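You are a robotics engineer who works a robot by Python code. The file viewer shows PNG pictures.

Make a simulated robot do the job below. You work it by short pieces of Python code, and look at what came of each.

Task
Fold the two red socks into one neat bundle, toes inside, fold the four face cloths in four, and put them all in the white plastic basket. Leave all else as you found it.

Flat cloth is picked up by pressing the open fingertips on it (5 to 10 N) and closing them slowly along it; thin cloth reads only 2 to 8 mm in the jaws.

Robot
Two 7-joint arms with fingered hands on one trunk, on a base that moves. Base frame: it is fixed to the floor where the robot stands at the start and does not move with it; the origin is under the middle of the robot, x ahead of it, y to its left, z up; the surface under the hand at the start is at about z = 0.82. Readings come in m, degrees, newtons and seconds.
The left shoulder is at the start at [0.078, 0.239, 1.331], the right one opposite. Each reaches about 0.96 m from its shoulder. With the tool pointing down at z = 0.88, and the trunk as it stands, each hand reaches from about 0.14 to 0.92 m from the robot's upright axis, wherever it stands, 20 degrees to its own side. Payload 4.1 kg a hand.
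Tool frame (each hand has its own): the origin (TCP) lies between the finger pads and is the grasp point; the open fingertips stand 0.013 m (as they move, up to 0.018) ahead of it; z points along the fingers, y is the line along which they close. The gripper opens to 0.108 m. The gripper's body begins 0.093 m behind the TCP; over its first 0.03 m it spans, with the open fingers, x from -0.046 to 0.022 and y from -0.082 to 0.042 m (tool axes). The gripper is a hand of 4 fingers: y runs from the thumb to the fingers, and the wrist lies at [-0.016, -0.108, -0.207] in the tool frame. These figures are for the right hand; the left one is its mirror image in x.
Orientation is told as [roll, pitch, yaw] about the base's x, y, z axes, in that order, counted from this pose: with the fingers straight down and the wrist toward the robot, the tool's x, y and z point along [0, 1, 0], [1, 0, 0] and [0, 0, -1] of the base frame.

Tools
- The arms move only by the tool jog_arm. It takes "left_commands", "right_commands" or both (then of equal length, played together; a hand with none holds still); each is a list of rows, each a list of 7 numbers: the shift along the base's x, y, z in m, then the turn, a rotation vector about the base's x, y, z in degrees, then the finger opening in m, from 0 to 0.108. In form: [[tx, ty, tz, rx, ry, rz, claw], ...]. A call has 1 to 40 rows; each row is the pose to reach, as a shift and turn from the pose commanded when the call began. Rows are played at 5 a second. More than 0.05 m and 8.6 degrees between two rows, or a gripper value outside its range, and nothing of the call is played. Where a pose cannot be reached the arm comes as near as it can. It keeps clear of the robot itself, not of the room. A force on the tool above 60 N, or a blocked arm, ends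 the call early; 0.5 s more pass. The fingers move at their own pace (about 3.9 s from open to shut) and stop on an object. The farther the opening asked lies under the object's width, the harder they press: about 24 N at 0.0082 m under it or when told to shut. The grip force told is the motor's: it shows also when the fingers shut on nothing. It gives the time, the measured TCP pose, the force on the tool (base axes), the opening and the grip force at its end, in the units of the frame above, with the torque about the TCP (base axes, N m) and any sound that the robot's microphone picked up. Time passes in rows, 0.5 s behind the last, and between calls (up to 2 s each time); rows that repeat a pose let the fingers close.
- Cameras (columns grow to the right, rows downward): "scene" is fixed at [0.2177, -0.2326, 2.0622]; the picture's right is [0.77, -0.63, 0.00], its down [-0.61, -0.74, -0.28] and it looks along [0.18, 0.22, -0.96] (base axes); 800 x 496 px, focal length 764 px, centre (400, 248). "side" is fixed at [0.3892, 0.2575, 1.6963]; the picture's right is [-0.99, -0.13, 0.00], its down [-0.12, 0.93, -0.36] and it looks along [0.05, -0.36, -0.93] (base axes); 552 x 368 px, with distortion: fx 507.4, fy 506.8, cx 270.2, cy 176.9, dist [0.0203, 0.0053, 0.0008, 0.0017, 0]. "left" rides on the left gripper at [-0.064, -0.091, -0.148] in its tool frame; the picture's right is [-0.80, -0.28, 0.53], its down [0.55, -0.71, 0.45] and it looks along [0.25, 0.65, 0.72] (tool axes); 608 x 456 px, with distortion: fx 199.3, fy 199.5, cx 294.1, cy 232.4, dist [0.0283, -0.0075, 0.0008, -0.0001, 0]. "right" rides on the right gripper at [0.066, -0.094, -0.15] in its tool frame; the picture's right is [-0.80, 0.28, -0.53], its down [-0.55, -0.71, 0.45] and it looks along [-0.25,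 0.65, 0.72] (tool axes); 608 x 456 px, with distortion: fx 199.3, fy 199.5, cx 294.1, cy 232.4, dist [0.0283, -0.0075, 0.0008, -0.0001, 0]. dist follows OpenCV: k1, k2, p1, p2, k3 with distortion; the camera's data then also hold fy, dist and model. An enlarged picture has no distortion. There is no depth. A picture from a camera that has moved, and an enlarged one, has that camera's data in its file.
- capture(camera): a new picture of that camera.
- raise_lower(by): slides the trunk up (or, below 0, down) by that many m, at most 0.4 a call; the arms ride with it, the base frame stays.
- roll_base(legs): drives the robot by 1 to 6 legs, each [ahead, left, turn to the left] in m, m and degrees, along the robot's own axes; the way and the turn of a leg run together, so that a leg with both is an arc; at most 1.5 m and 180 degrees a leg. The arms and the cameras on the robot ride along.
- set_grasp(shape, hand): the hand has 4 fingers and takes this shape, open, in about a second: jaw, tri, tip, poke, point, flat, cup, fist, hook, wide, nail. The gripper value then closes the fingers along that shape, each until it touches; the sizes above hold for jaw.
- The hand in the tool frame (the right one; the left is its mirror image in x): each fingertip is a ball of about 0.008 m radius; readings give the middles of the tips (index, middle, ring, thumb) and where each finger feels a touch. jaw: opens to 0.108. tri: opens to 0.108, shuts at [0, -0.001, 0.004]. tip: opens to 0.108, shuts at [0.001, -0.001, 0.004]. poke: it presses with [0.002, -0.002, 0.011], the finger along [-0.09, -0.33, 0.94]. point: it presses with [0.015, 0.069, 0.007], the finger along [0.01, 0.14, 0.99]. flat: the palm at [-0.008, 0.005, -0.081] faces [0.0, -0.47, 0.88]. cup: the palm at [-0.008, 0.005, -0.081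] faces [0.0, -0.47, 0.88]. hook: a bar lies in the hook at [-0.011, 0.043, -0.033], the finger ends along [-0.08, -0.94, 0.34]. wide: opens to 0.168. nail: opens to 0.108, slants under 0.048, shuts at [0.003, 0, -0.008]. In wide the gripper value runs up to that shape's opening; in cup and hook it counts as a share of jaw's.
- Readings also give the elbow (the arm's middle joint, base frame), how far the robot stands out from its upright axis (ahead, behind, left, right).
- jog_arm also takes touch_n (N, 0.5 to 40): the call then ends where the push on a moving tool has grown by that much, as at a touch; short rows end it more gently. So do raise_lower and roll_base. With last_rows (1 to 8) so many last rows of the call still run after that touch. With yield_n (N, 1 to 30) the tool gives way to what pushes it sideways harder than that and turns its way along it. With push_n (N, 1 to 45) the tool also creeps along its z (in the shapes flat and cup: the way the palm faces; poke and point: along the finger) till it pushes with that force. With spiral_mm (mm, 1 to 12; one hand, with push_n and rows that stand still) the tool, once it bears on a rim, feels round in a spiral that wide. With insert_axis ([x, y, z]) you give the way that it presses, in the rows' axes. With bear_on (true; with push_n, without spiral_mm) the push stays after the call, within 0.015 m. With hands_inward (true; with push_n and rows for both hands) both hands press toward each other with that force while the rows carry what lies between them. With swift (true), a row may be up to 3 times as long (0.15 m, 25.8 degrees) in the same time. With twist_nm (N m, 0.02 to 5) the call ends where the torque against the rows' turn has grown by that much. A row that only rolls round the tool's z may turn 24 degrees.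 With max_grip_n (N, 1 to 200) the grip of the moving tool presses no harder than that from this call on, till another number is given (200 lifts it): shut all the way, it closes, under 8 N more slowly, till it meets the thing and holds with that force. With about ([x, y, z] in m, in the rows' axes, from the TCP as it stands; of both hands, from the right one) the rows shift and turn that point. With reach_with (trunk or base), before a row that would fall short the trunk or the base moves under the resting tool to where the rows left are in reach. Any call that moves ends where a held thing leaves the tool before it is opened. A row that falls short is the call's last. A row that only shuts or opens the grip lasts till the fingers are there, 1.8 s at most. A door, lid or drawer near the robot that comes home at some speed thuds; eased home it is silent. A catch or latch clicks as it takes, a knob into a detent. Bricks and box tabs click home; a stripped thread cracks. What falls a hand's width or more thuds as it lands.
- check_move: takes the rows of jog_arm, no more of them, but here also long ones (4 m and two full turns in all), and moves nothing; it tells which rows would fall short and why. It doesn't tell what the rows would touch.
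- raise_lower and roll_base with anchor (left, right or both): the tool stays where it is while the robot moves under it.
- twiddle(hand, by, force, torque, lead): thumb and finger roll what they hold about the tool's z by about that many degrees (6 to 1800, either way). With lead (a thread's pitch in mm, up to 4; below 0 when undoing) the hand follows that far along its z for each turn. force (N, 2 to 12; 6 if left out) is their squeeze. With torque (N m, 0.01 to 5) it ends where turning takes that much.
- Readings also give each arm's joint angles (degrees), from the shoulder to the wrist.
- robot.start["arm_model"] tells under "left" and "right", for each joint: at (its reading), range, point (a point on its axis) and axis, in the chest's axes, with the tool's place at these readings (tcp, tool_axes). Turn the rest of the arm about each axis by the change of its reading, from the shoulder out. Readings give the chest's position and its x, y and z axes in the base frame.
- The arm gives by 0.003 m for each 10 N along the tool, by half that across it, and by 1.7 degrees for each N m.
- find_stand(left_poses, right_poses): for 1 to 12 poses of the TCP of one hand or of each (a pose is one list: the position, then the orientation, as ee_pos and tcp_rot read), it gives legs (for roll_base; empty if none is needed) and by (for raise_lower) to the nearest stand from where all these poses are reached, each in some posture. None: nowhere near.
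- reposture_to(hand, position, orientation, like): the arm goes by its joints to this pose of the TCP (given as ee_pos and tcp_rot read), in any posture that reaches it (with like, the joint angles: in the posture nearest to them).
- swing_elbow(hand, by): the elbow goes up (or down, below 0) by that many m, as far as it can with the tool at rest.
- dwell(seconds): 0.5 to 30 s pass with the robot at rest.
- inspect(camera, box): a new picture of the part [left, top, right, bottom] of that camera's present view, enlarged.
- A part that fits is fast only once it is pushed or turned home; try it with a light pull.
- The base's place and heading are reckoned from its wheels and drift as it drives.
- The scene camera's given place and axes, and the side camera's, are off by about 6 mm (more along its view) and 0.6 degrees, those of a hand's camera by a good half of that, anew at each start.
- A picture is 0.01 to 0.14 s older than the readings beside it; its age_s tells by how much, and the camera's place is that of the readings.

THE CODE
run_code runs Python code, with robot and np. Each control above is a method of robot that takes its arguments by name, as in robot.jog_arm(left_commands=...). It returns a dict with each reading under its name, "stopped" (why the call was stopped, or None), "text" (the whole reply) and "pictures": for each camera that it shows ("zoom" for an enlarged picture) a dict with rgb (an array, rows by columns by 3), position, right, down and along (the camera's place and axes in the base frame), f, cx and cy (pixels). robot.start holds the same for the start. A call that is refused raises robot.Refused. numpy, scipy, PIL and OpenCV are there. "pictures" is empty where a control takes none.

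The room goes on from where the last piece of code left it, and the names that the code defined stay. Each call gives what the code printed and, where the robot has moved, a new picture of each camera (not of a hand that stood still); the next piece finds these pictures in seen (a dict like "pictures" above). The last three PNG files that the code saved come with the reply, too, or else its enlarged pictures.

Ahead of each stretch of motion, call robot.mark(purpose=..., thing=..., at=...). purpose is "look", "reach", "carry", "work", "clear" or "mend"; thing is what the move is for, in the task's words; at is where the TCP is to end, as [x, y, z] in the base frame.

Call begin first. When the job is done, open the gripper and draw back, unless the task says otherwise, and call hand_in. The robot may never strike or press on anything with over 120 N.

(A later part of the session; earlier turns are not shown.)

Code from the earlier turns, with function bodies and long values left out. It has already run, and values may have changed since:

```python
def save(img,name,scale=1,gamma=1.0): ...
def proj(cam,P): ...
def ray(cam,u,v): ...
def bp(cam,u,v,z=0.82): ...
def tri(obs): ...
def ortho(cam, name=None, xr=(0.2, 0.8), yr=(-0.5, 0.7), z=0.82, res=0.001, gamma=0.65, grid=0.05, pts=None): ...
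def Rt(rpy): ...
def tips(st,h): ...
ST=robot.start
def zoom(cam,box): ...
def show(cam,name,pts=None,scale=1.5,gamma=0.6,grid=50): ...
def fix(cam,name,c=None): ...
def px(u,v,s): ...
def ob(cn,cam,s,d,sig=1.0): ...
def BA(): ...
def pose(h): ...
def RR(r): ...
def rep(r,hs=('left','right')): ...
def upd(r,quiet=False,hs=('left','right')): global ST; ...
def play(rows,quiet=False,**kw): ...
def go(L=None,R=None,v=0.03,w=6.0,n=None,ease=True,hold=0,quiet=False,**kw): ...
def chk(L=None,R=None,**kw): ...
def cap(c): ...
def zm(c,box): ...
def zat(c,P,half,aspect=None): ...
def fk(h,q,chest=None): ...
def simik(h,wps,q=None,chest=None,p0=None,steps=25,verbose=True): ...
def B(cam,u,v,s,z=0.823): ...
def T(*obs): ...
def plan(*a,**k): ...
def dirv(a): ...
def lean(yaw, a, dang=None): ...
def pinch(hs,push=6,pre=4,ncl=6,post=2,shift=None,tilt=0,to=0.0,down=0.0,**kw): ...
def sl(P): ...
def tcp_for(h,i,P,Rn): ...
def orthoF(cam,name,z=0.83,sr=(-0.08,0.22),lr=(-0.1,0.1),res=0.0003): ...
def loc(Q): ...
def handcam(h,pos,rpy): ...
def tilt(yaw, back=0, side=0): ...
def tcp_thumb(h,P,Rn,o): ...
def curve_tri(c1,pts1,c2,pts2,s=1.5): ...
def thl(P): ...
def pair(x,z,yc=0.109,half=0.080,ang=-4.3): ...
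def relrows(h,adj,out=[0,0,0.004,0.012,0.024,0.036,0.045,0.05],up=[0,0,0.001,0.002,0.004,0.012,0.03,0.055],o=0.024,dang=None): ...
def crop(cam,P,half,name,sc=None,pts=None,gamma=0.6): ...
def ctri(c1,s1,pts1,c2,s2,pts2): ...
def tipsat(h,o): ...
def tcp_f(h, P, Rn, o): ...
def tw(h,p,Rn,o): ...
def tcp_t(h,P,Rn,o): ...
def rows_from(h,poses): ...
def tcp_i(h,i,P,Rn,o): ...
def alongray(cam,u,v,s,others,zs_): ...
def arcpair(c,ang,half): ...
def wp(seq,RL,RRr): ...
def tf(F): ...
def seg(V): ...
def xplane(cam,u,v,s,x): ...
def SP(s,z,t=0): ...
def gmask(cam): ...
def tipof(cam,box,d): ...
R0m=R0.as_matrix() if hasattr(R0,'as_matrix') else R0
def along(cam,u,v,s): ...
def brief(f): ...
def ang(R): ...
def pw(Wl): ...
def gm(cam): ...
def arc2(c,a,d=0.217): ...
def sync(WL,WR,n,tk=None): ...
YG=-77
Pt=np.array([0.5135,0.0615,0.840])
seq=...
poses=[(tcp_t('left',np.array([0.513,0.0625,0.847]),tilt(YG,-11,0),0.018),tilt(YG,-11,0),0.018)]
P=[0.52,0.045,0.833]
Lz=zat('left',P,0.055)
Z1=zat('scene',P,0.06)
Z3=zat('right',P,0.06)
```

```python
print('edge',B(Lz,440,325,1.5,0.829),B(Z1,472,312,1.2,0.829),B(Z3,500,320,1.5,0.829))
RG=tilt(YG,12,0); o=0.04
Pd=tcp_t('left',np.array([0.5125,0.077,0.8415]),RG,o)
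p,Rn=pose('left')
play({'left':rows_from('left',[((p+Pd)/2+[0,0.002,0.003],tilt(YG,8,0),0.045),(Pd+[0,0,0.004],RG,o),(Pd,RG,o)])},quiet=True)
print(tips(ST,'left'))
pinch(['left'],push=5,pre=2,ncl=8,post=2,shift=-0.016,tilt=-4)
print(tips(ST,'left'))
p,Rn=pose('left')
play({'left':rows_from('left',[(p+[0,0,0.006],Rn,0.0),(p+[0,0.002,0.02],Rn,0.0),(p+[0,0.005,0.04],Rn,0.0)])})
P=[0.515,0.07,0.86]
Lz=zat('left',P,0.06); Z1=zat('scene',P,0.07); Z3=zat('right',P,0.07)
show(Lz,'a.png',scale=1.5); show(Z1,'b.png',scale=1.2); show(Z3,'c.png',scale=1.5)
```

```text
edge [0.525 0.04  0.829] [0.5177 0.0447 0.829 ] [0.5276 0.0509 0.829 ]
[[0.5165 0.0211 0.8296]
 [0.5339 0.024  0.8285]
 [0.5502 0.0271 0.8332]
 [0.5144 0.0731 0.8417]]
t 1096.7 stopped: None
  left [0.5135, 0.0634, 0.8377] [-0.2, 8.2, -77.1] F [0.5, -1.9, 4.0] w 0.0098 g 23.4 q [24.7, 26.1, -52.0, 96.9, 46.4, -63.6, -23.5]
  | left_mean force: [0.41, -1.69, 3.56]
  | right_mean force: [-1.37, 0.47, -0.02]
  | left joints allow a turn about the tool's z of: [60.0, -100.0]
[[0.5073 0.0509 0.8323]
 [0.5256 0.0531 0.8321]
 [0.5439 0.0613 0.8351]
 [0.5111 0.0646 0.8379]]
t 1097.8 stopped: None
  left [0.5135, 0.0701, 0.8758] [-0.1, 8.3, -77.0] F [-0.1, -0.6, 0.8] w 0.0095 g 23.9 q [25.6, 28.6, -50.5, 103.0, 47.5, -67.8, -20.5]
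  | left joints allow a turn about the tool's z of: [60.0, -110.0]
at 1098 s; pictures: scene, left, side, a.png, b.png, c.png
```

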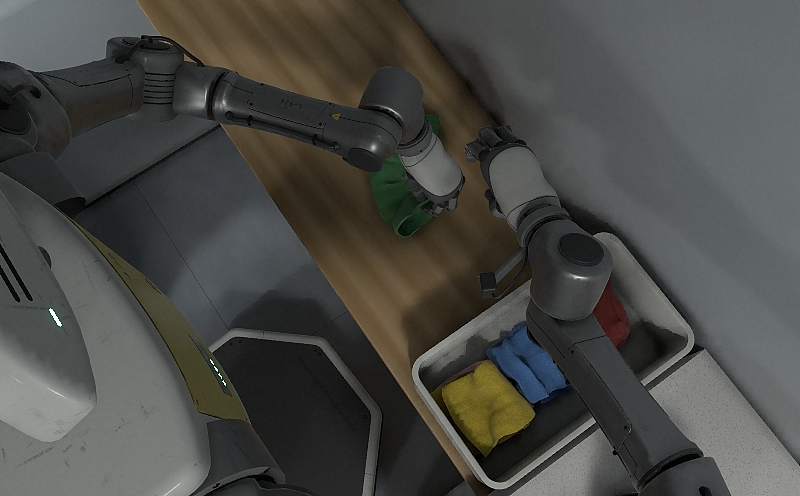

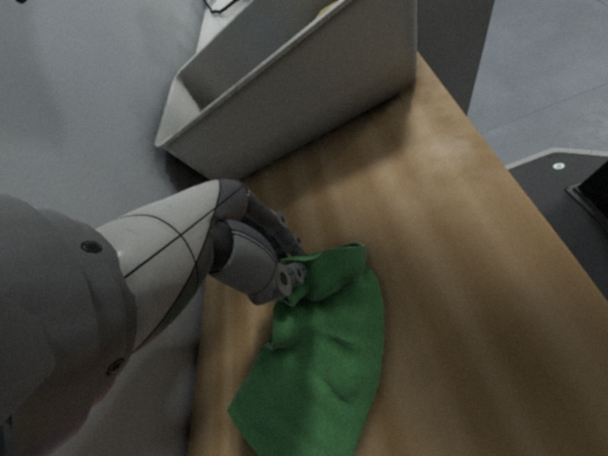

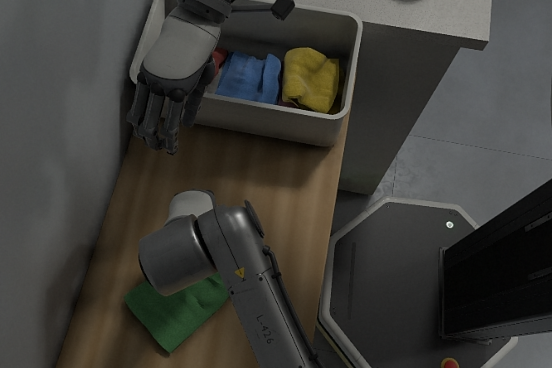

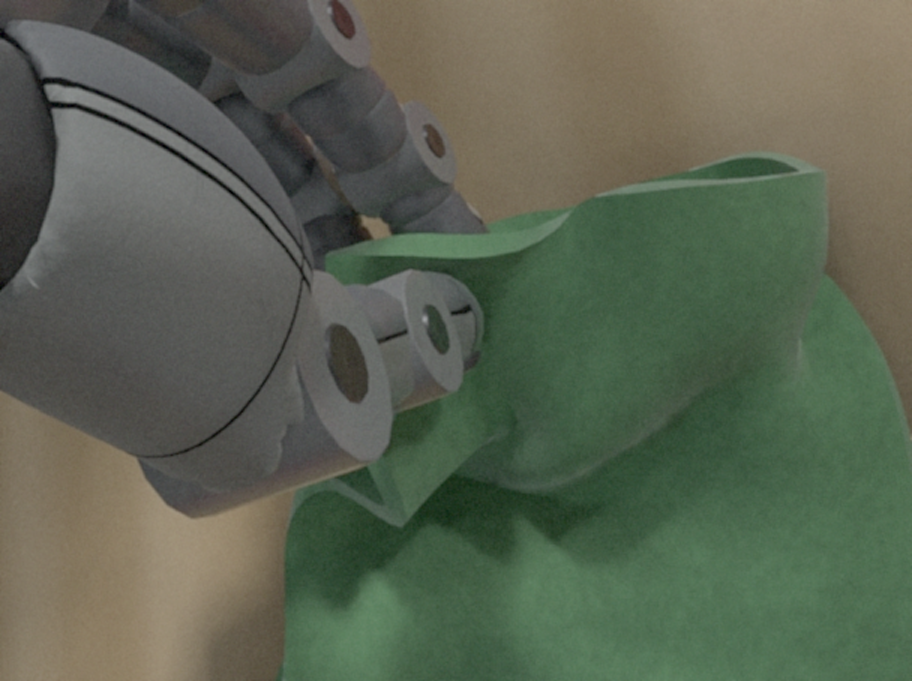

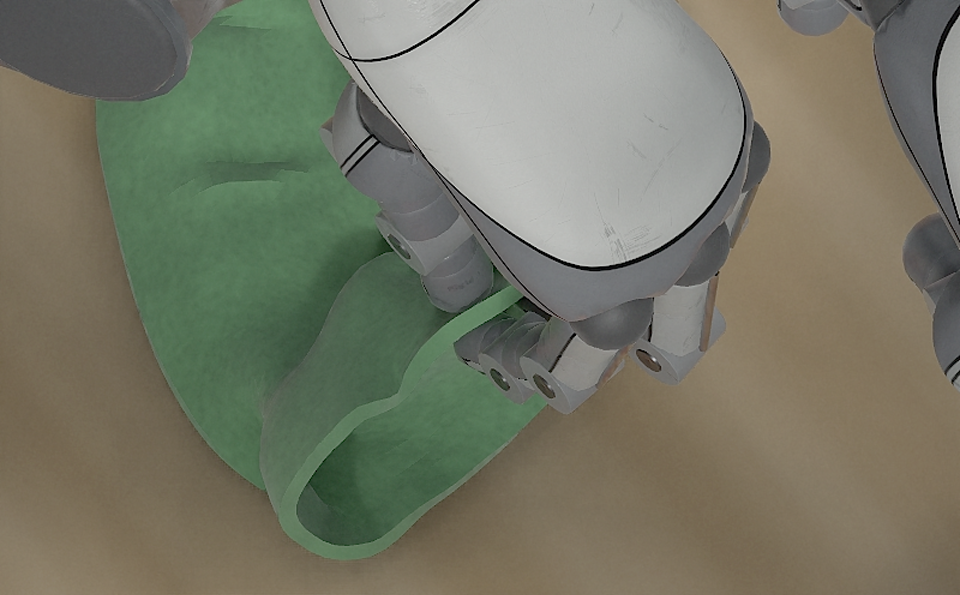

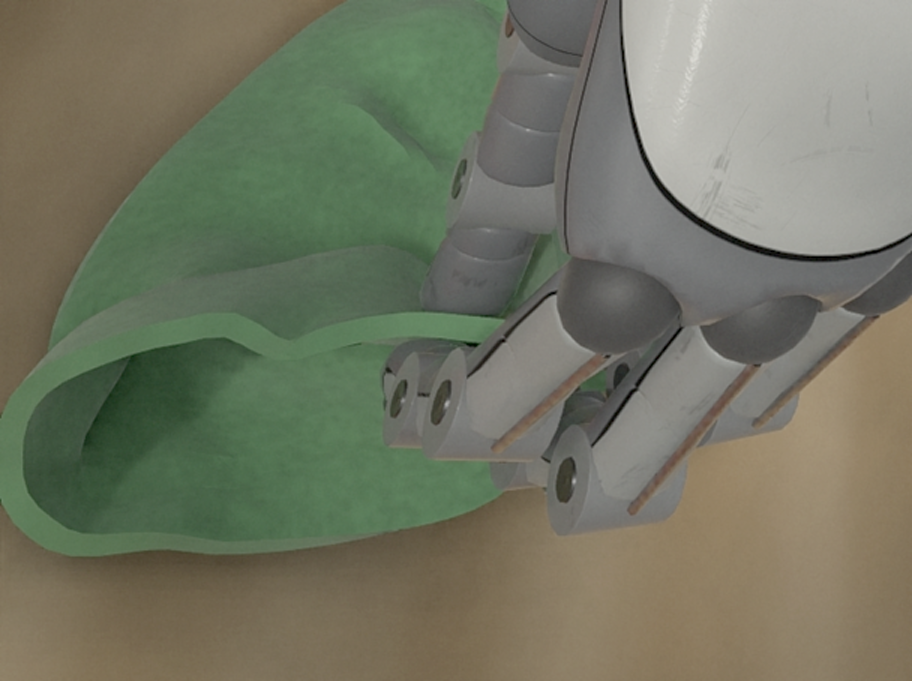

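```python
WL=[([0.522,0.13,0.965],tilt(-64,3,0),0.0),([0.535,0.225,1.085],tilt(-32,-3,0),0.0),([0.535,0.305,1.185],tilt(0,-8,0),0.0)]
WR=[([0.543,-0.012,1.088],tilt(64,-20,-6),0.03),([0.543,0.04,1.06],tilt(42,-9,-36),0.03),([0.545,0.125,1.025],tilt(20,0,-66),0.03)]
chk(L=WL,R=WR)
robot.mark(purpose='mend', thing='green face cloth', at=[0.535,0.305,1.185])
S_=sync(WL,WR,26,tk=[0,0.11,0.26,0.40]); S_['right']=[(p_,R_,0.03) for p_,R_,o_ in S_['right']]
play({h:rows_from(h,S_[h]) for h in S_})
print(ST['left_fingertips'],ST['right_elbow'])
P=[0.54,0.28,1.01]
Lz=zat('left',P,0.14); Z1=zat('scene',P,0.2); Z3=zat('right',P,0.2)
show(Lz,'a.png',scale=1.5); show(Z1,'b.png',scale=1.2); show(Z3,'c.png',scale=1.5)
```

```text
17 rows
every row is in reach
left fingertips at the last pose, as now bent (base frame): [[0.547, 0.295, 1.183], [0.549, 0.314, 1.183], [0.542, 0.332, 1.185], [0.532, 0.302, 1.185]]
right fingertips at the last pose, as now bent (base frame): [[0.568, 0.141, 1.03], [0.572, 0.134, 1.014], [0.575, 0.124, 1.0], [0.518, 0.117, 1.022]]
t 1104.3 stopped: None
  left [0.5353, 0.3045, 1.1849] [-0.2, -8.0, -0.1] F [-0.5, -0.9, 0.1] w 0.0038 g 23.7 q [16.9, 44.0, -12.3, 142.1, 27.5, -99.1, 44.1]
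  right [0.5445, 0.1246, 1.0245] [66.2, 0.0, 19.8] F [-2.4, 1.0, 0.4] w 0.0311 g 0.2 q [39.9, 31.4, -74.4, 97.0, 23.5, -7.4, 99.2]
  | left joints allow a turn about the tool's z of: [250.0, -30.0]
  | right joints allow a turn about the tool's z of: [180.0, -100.0]
[[-0.0107, 0.0093, 0.0045], [0.0099, 0.0097, 0.0036], [0.028, 0.0051, 0.0008], [-0.0015, -0.0005, -0.0008]] [0.333, -0.384, 1.159]
at 1107 s; pictures: scene, right, left, side, a.png, b.png, c.png
```

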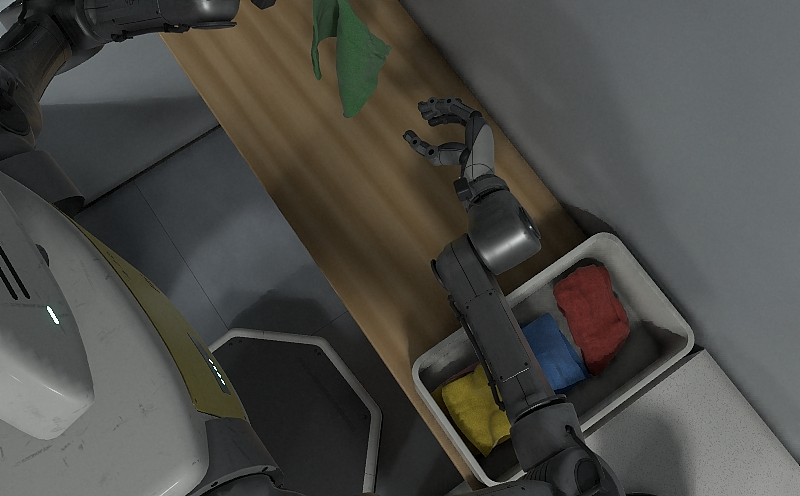

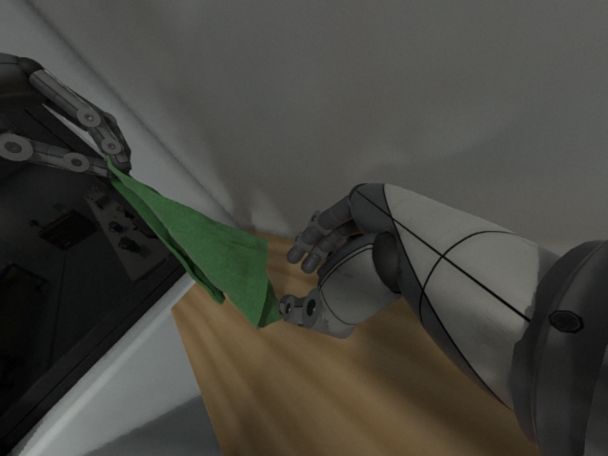

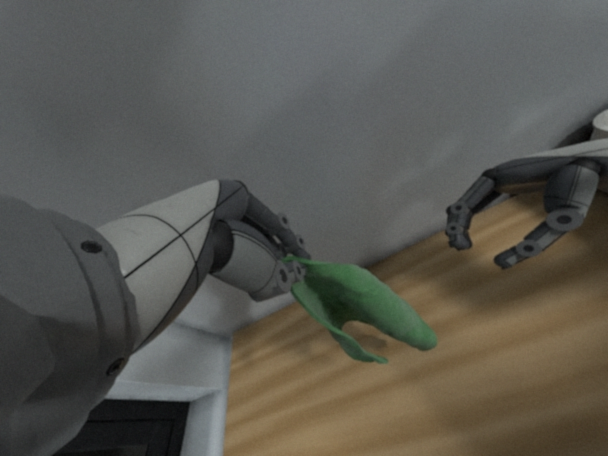

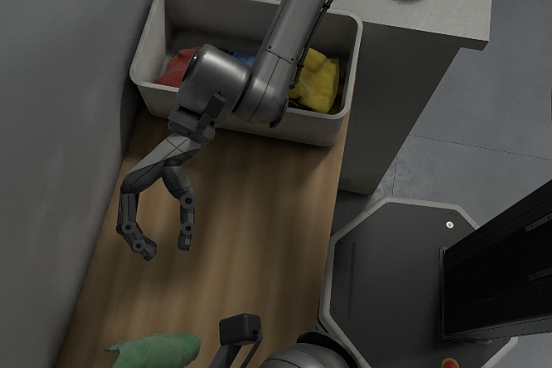

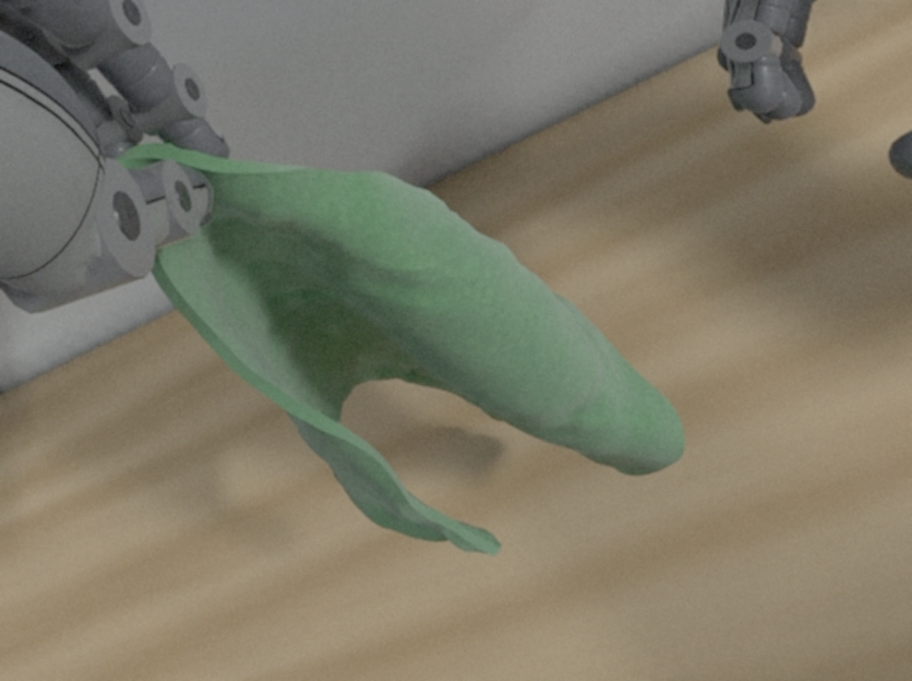

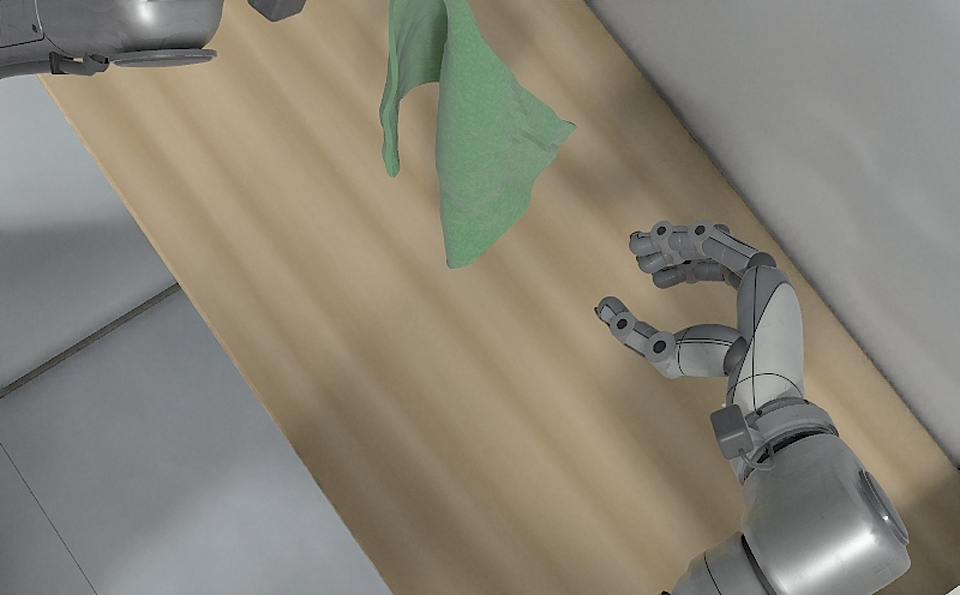

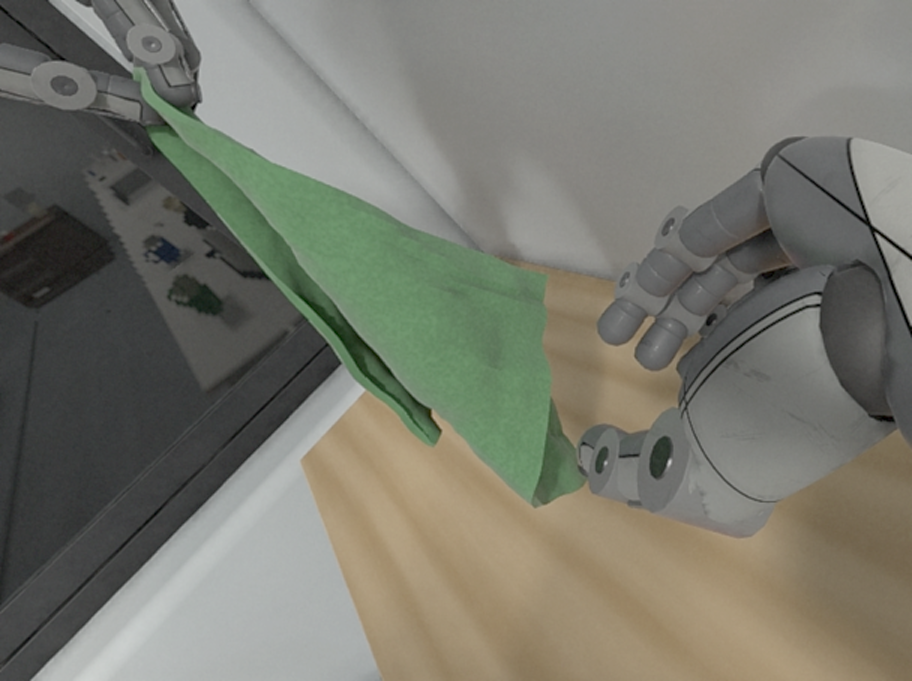

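```python
P=[0.57,0.27,1.0]
Z1=zat('scene',P,0.11); Z3=zat('right',P,0.11); Z2=zat('side',P,0.11)
show(Z2,'a.png',scale=1.6); show(Z1,'b.png',scale=1.2); show(Z3,'c.png',scale=1.5)
```

```text
at 1110 s; pictures: a.png, b.png, c.png
```

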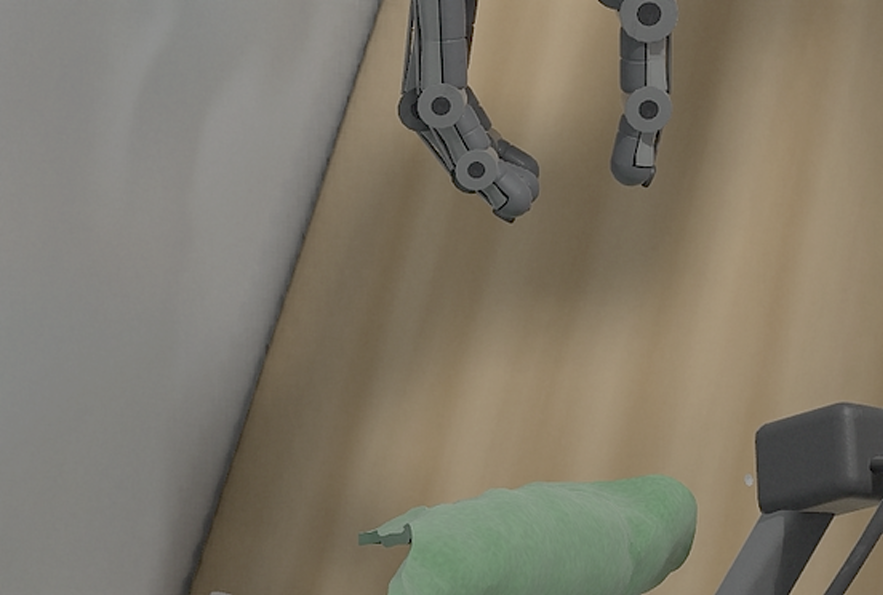

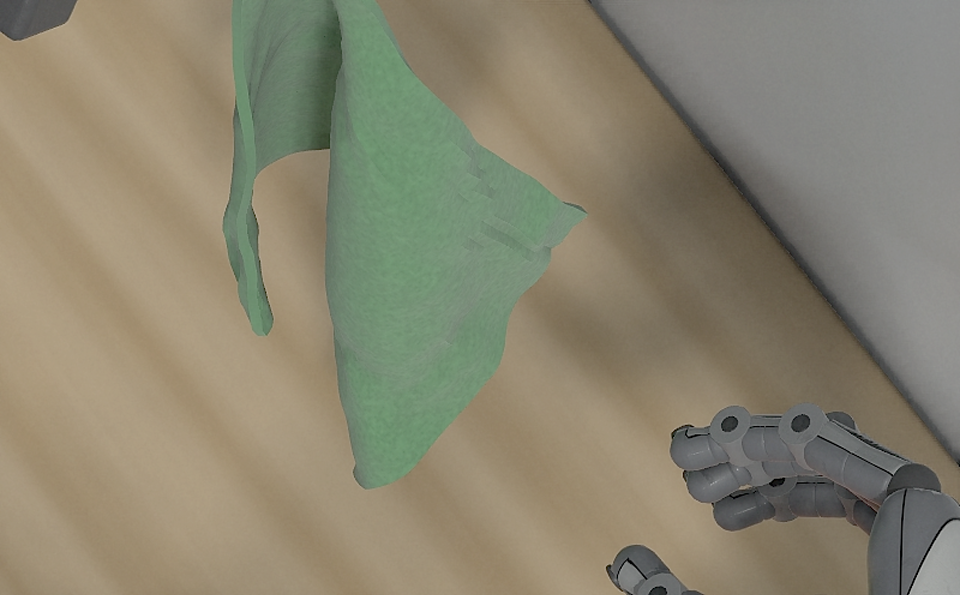

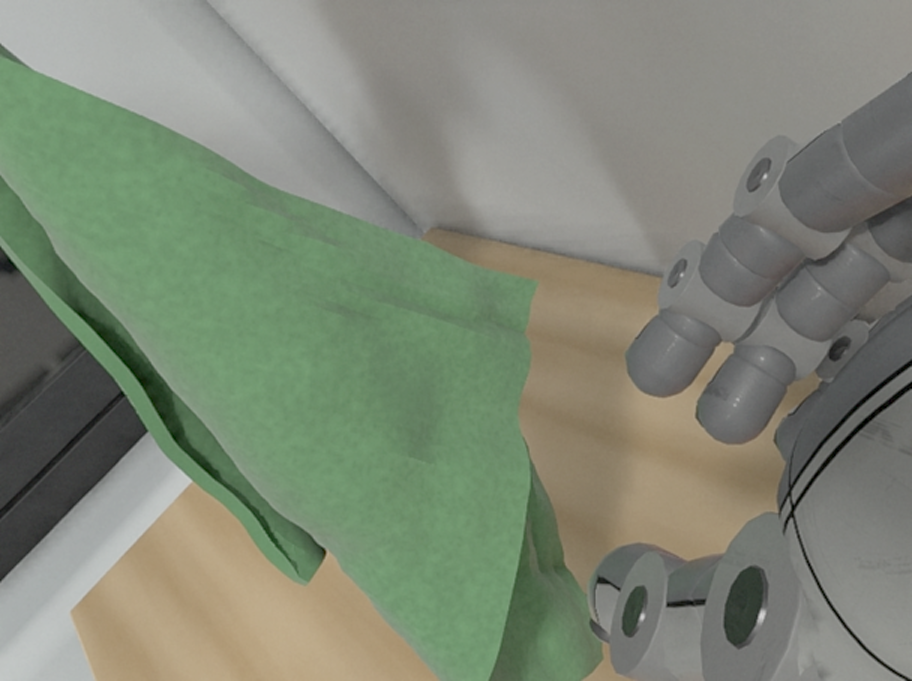

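```python
print('D',T((Z1,586,212,1.2),(Z3,536,283,1.5),(Z2,358,540,1.6)))
print('low edge'); ctri(Z3,1.5,[(526,335),(520,410),(530,480),(518,580)],Z1,1.2,[(586,212),(550,250),(520,295),(500,365),(450,425),(405,480)])
print('top edge'); ctri(Z3,1.5,[(480,268),(420,240),(340,212),(270,187)],Z1,1.2,[(586,212),(565,203),(520,170),(478,143),(430,90),(395,45)])
WL=[([0.54,0.30,1.185],tilt(-35,-8,0),0.0),([0.545,0.295,1.185],tilt(-72,-8,0),0.0)]
chk(L=WL); simik('left',[(w[0],w[1]) for w in WL])
```

```text
D (array([0.6059, 0.2635, 0.9897]), np.float64(15.9))
low edge
(526, 335) [0.583 0.249 0.993] 0.2
(520, 410) [0.563 0.242 0.982] 0.1
(530, 480) [0.548 0.234 0.969] 0.3
(518, 580) [0.525 0.235 0.951] 0.1
top edge
(480, 268) [0.595 0.272 1.008] 0.1
(420, 240) [0.584 0.266 1.033] 0.0
(340, 212) [0.573 0.265 1.057] 0.0
(270, 187) [0.565 0.272 1.074] 0.0
14 rows
every row is in reach
left fingertips at the last pose, as now bent (base frame): [[0.537, 0.282, 1.182], [0.558, 0.288, 1.183], [0.573, 0.298, 1.185], [0.543, 0.295, 1.185]]
left [0.54  0.3   1.185] err 0.000 q [ 15.  51.  -2. 135.  61. -81.  11.] elbow [0.189 0.531 1.184] wrist [0.438 0.391 1.375]
left [0.545 0.295 1.185] err 0.000 q [ 24.  54.  -2. 119.  93. -85. -28.] elbow [0.231 0.537 1.219] wrist [0.518 0.429 1.375]
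at 1110 s; pictures: scene, side
```

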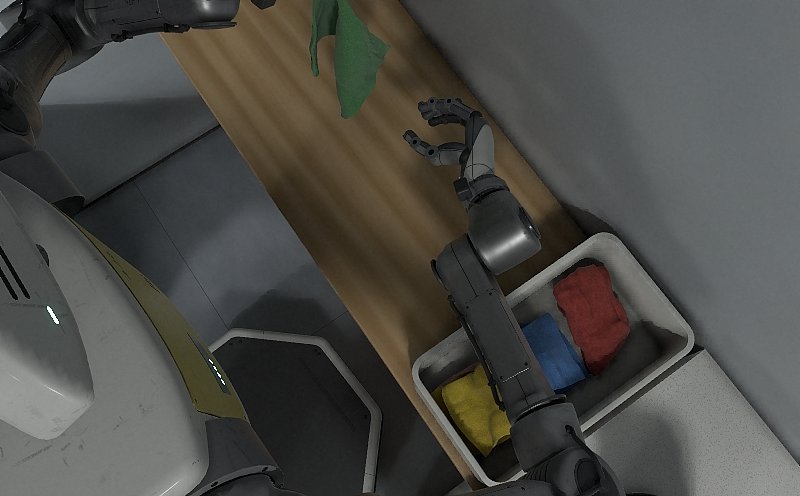

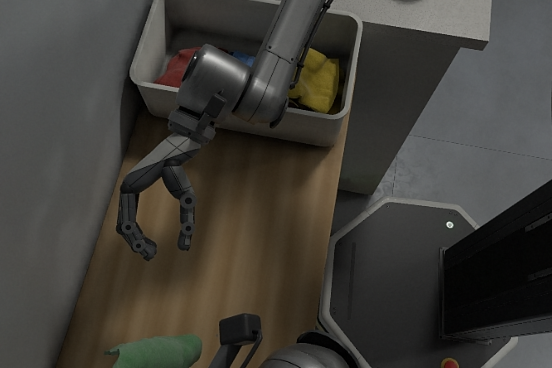

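```python
WL=[([0.545,0.302,1.185],tilt(-40,-8,0),0.0),([0.555,0.30,1.185],tilt(-80,-8,0),0.0)]
WR=[([0.555,0.13,1.02],tilt(23,0,-66),0.03),([0.562,0.14,1.015],tilt(26,0,-66),0.03)]
robot.mark(purpose='mend', thing='green face cloth', at=[0.555,0.30,1.185])
S_=sync(WL,WR,20)
play({h:rows_from(h,S_[h]) for h in S_})
r=robot.dwell(seconds=4)
P=[0.53,0.235,1.0]
Lz=zat('left',P,0.08); Z1=zat('scene',P,0.08); Z3=zat('right',P,0.07); Z2=zat('side',P,0.08)
show(Lz,'a.png',scale=1.5); show(Z1,'b.png',scale=1.2); show(Z3,'c.png',scale=1.5)
```

```text
t 1114.6 stopped: None
  left [0.5549, 0.2996, 1.185] [-0.1, -8.0, -79.9] F [-0.5, -1.1, 0.7] w 0.0014 g 23.7 q [27.0, 53.9, -3.0, 113.8, 98.6, -89.4, -36.1]
  right [0.5627, 0.1401, 1.0155] [66.0, 0.0, 26.2] F [-4.4, -0.9, 0.5] w 0.0311 g 0.1 q [51.0, 30.2, -85.8, 88.2, 31.1, 4.1, 99.6]
  | left joints allow a turn about the tool's z of: [160.0, -180.0]
  | right joints allow a turn about the tool's z of: [150.0, -70.0]
at 1122 s; pictures: scene, right, left, side, a.png, b.png, c.png
```

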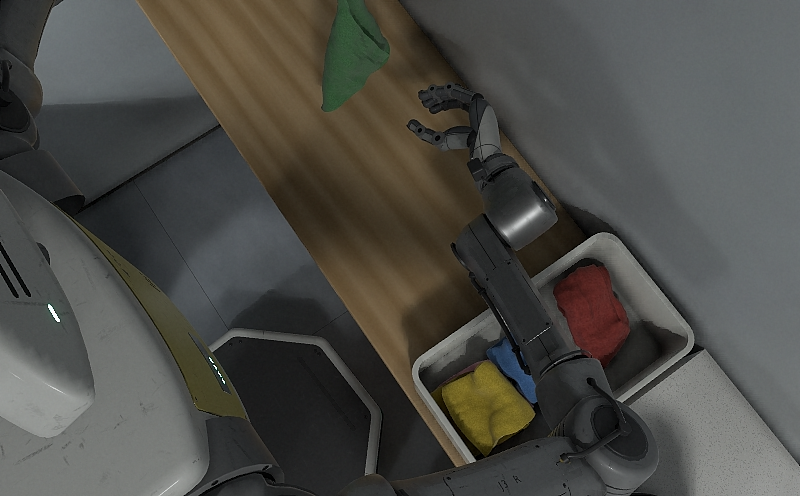

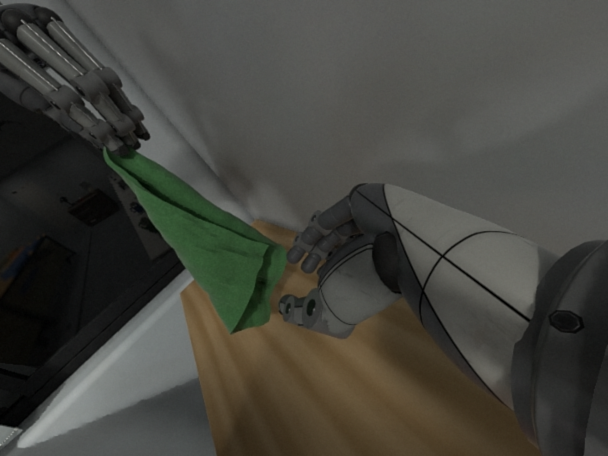

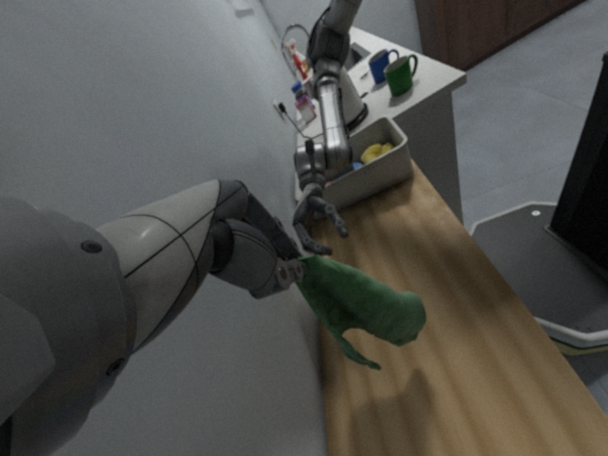

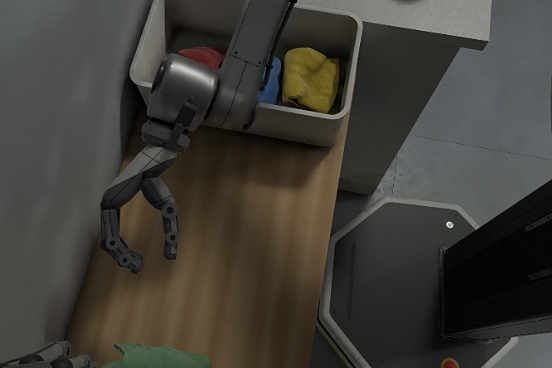

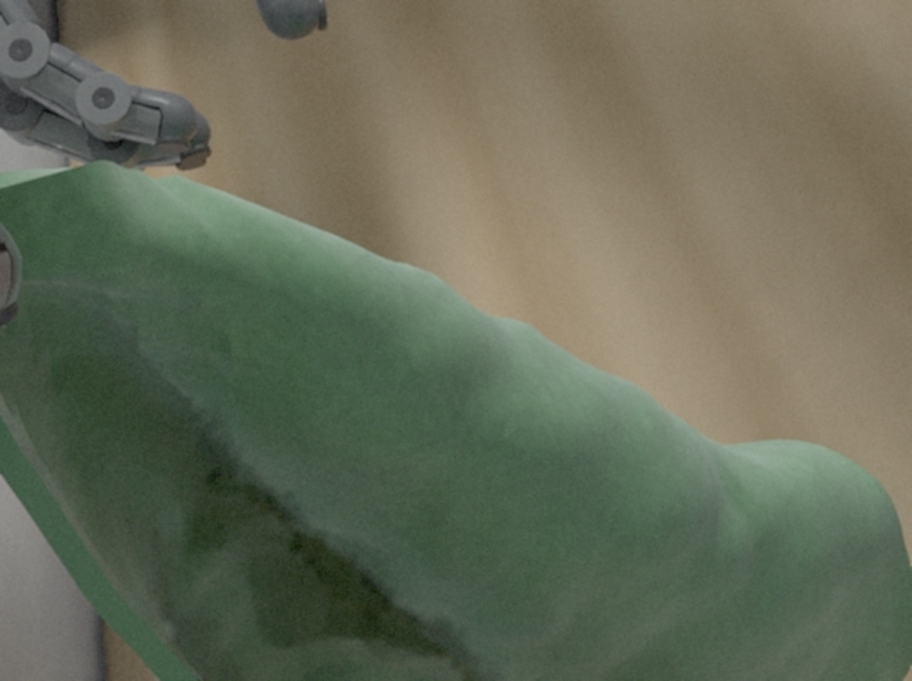

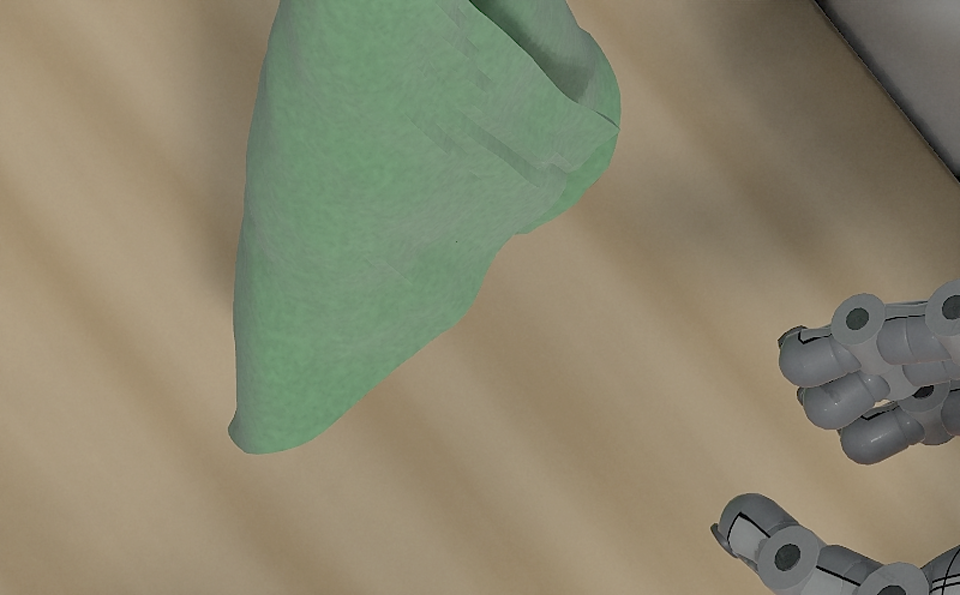

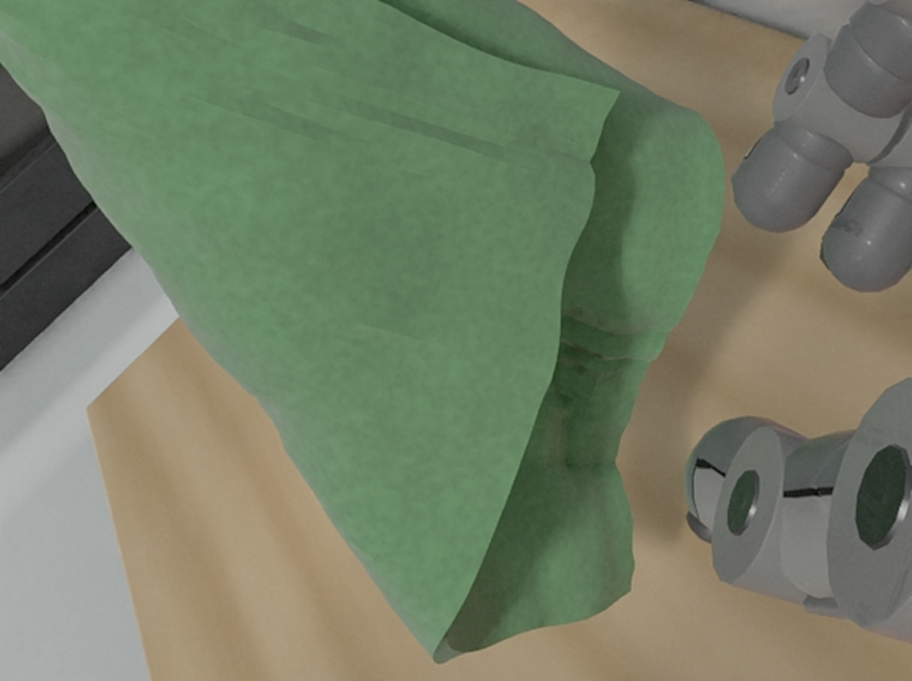

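```python
print('D',T((Z1,619,128,1.2),(Z3,618,92,1.5)),'lobe',T((Z1,240,448,1.2),(Z3,440,660,1.5)))
print('low edge'); ctri(Z3,1.5,[(592,165),(563,290),(545,400),(495,540)],Z1,1.2,[(619,128),(575,175),(550,210),(500,250),(470,310),(380,385),(310,440)])
print('top edge'); ctri(Z3,1.5,[(560,75),(500,58),(440,30)],Z1,1.2,[(619,128),(570,97),(520,45),(470,0)])
print(ST['left_fingertips'])
A3=zat('right',[0.555,0.30,1.17],0.06); A1=zat('left',[0.555,0.30,1.18],0.05); A2=zat('right',[0.55,0.29,1.03],0.2)
show(A3,'a.png',scale=1.5); show(A1,'b.png',scale=1.5); show(A2,'c.png',scale=1.5)
```

```text
D (array([0.5928, 0.2515, 1.0002]), np.float64(5.3)) lobe (array([0.4713, 0.2775, 0.9161]), np.float64(1.3))
low edge
(592, 165) [0.579 0.252 0.993] 0.0
(563, 290) [0.554 0.254 0.975] 0.3
(545, 400) [0.533 0.251 0.961] 0.1
(495, 540) [0.503 0.257 0.942] 0.1
top edge
(560, 75) [0.585 0.243 1.019] 1.9
(500, 58) [0.578 0.24  1.033] 0.0
(440, 30) [0.572 0.234 1.049] 0.0
[[-0.0114, 0.0099, 0.0047], [0.0115, 0.0096, 0.0039], [0.0272, 0.0035, 0.0007], [-0.0033, 0.0004, 0.0003]]
at 1124 s; pictures: a.png, b.png, c.png
```

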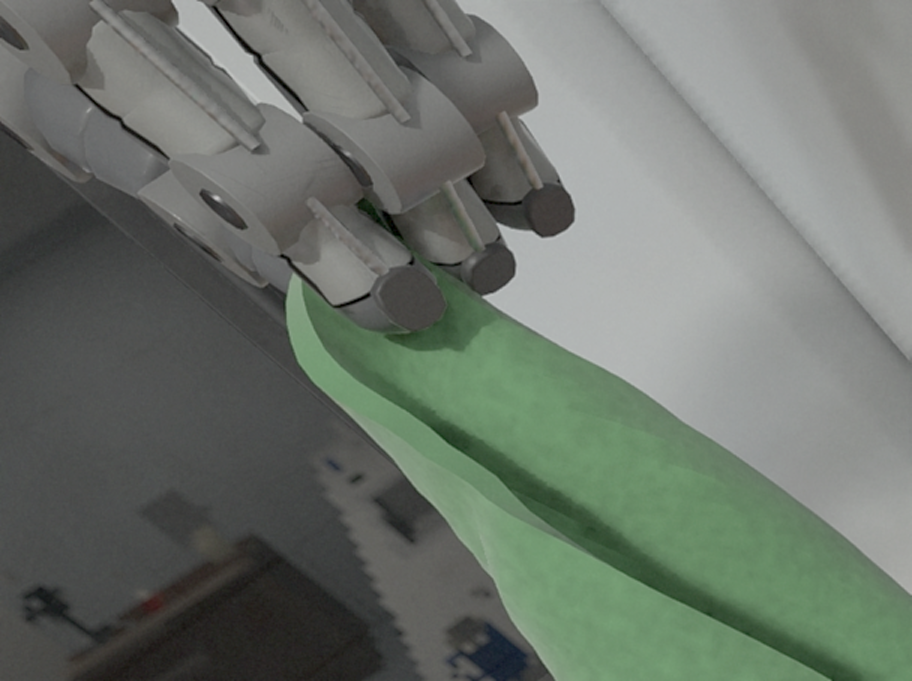

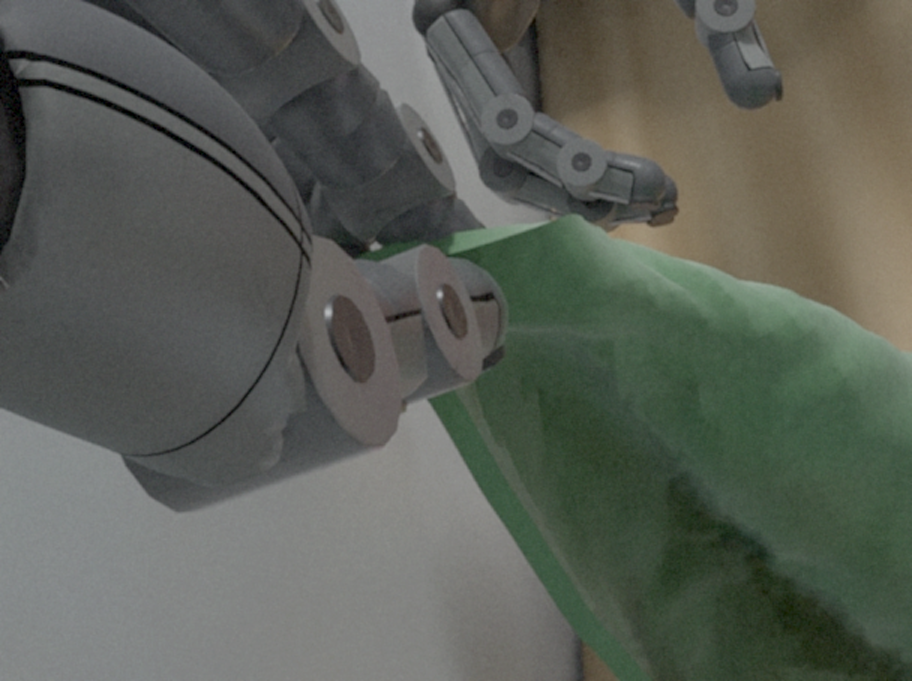

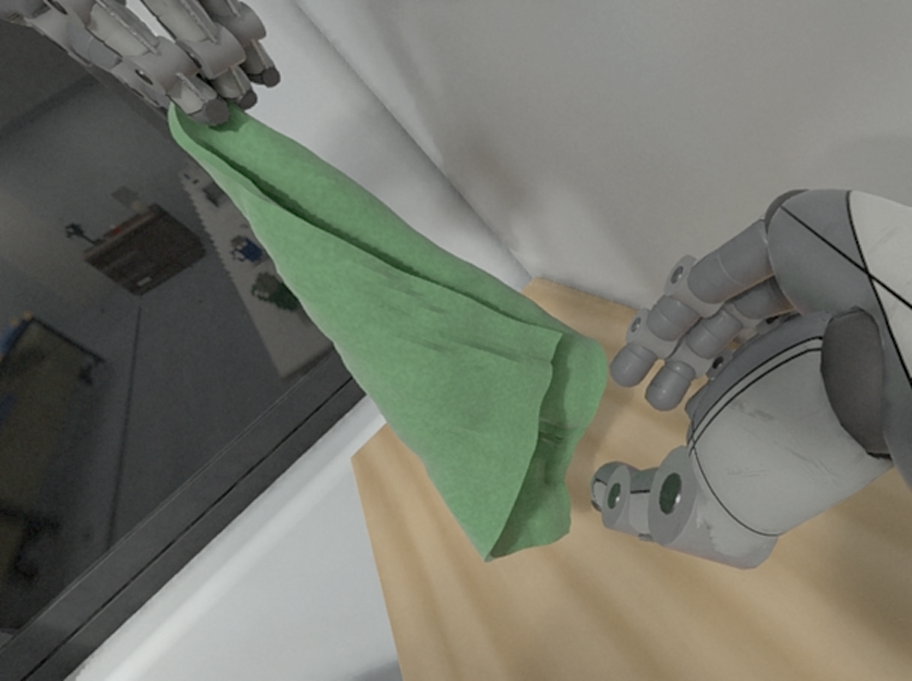

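```python
P=[0.58,0.255,1.005]
Z1=zat('scene',P,0.06); Z3=zat('right',P,0.06); Z2=zat('side',P,0.06)
show(Z2,'a.png',scale=1.6); show(Z1,'b.png',scale=1.2); show(Z3,'c.png',scale=1.5)
for yw,bk,sd_ in [(75,-20,-35),(70,-20,-40),(65,-15,-40),(80,-25,-30)]:
    Rn=tilt(yw,bk,sd_); M=Rn.as_matrix()@R0m
    print((yw,bk,sd_),'x',M[:,0].round(2),'y',M[:,1].round(2),'z',M[:,2].round(2),'wrist',(M@[-0.016,-0.108,-0.207]).round(3),'knuck',(M@[-0.04,0.06,-0.07]).round(3),(M@[0.015,0.06,-0.06]).round(3))
```

```text
(75, -20, -35) x [-0.84  0.02  0.54] y [0.24 0.91 0.34] z [-0.48  0.42 -0.77] wrist [ 0.087 -0.185  0.114] knuck [0.082 0.024 0.053] [0.031 0.03  0.075]
(70, -20, -40) x [-0.8   0.06  0.6 ] y [0.32 0.88 0.34] z [-0.51  0.47 -0.72] wrist [ 0.084 -0.193  0.102] knuck [0.087 0.018 0.047] [0.038 0.026 0.073]
(65, -15, -40) x [-0.76  0.17  0.62] y [0.41 0.88 0.26] z [-0.5   0.45 -0.74] wrist [ 0.071 -0.191  0.115] knuck [0.09  0.014 0.042] [0.043 0.028 0.069]
(80, -25, -30) x [-0.89 -0.06  0.45] y [0.16 0.89 0.42] z [-0.43  0.45 -0.78] wrist [ 0.086 -0.188  0.11 ] knuck [0.075 0.025 0.062] [0.022 0.026 0.079]
at 1124 s; pictures: a.png, b.png, c.png
```

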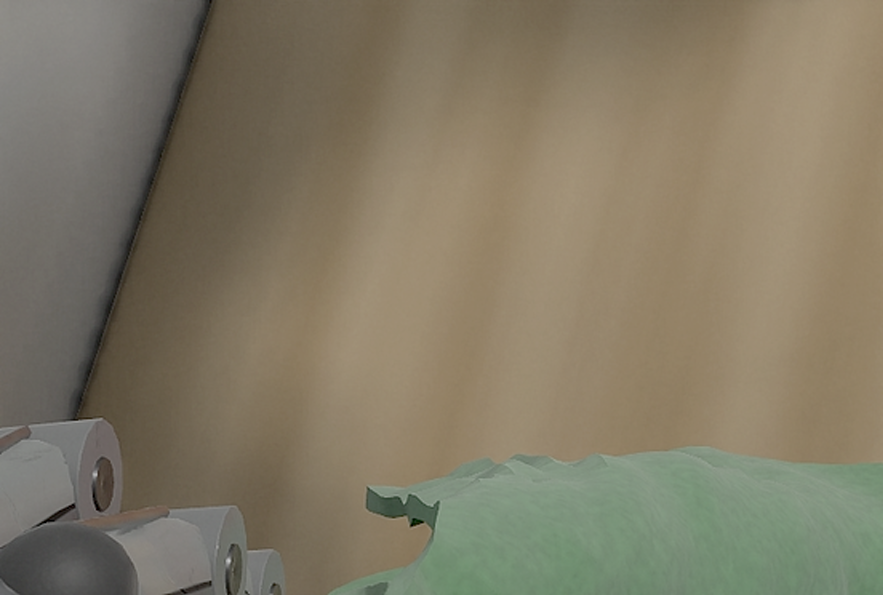

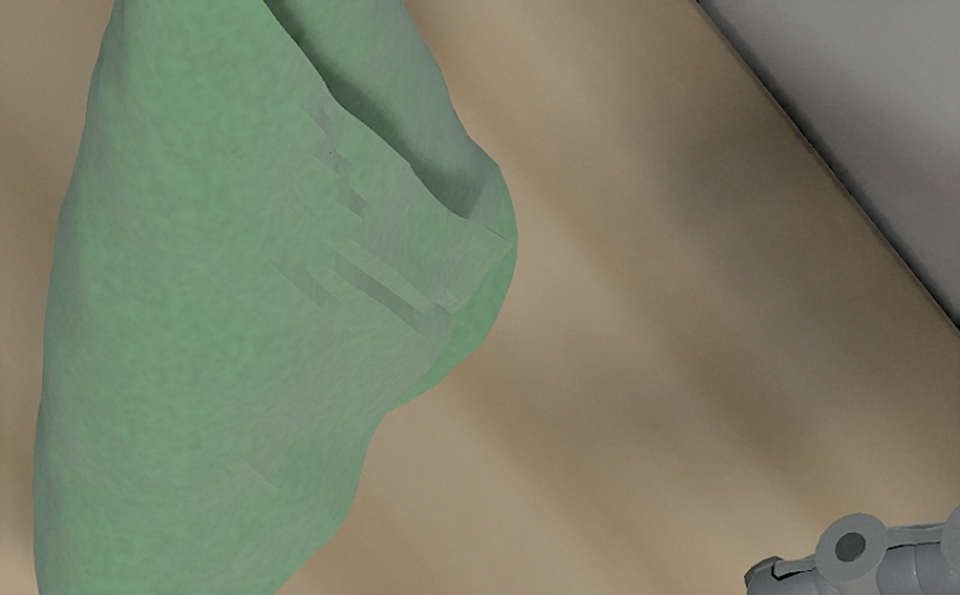

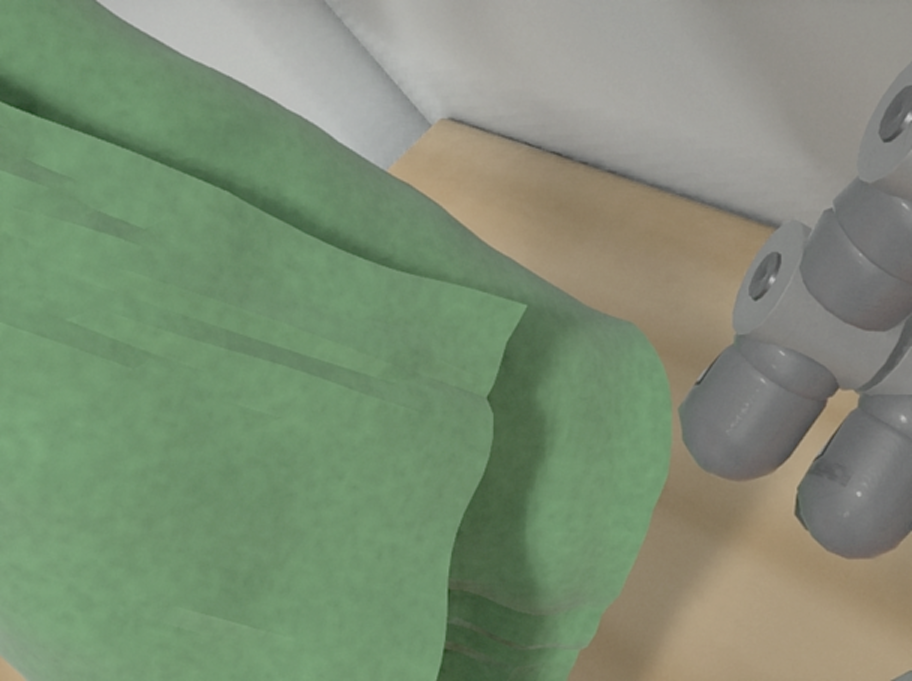

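```python
print('D',T((Z1,513,242,1.2),(Z3,526,306,1.5),(Z2,366,495,1.6)), T((Z3,526,306,1.5),(Z2,366,490,1.6)))
print('kink',T((Z1,452,312,1.2),(Z3,487,398,1.5),(Z2,490,459,1.6)))
print('top'); ctri(Z3,1.5,[(460,287),(400,270),(330,243),(230,190),(100,140)],Z1,1.2,[(513,242),(470,220),(445,205),(410,165),(335,100),(318,70),(265,0)])
print('lobe'); ctri(Z3,1.5,[(635,325),(668,400),(655,520),(620,590)],Z1,1.2,[(470,135),(497,165),(516,230),(505,300),(480,345),(435,385),(385,412)])
```

```text
D (array([0.5973, 0.2667, 0.9919]), np.float64(1.3)) (array([0.597 , 0.2658, 0.9924]), np.float64(0.6))
kink (array([0.5765, 0.2586, 0.9912]), np.float64(14.3))
top
(460, 287) [0.591 0.268 1.004] 0.1
(400, 270) [0.585 0.269 1.015] 0.0
(330, 243) [0.581 0.279 1.024] 0.1
(230, 190) [0.572 0.26  1.05 ] 0.0
(100, 140) [0.564 0.269 1.068] 0.0
lobe
(635, 325) [0.623 0.306 0.945] 0.0
(668, 400) [0.612 0.287 0.938] 0.2
(655, 520) [0.591 0.282 0.924] 0.3
(620, 590) [0.576 0.287 0.916] 2.0
at 1124 s; pictures: none, as the robot has not moved
```

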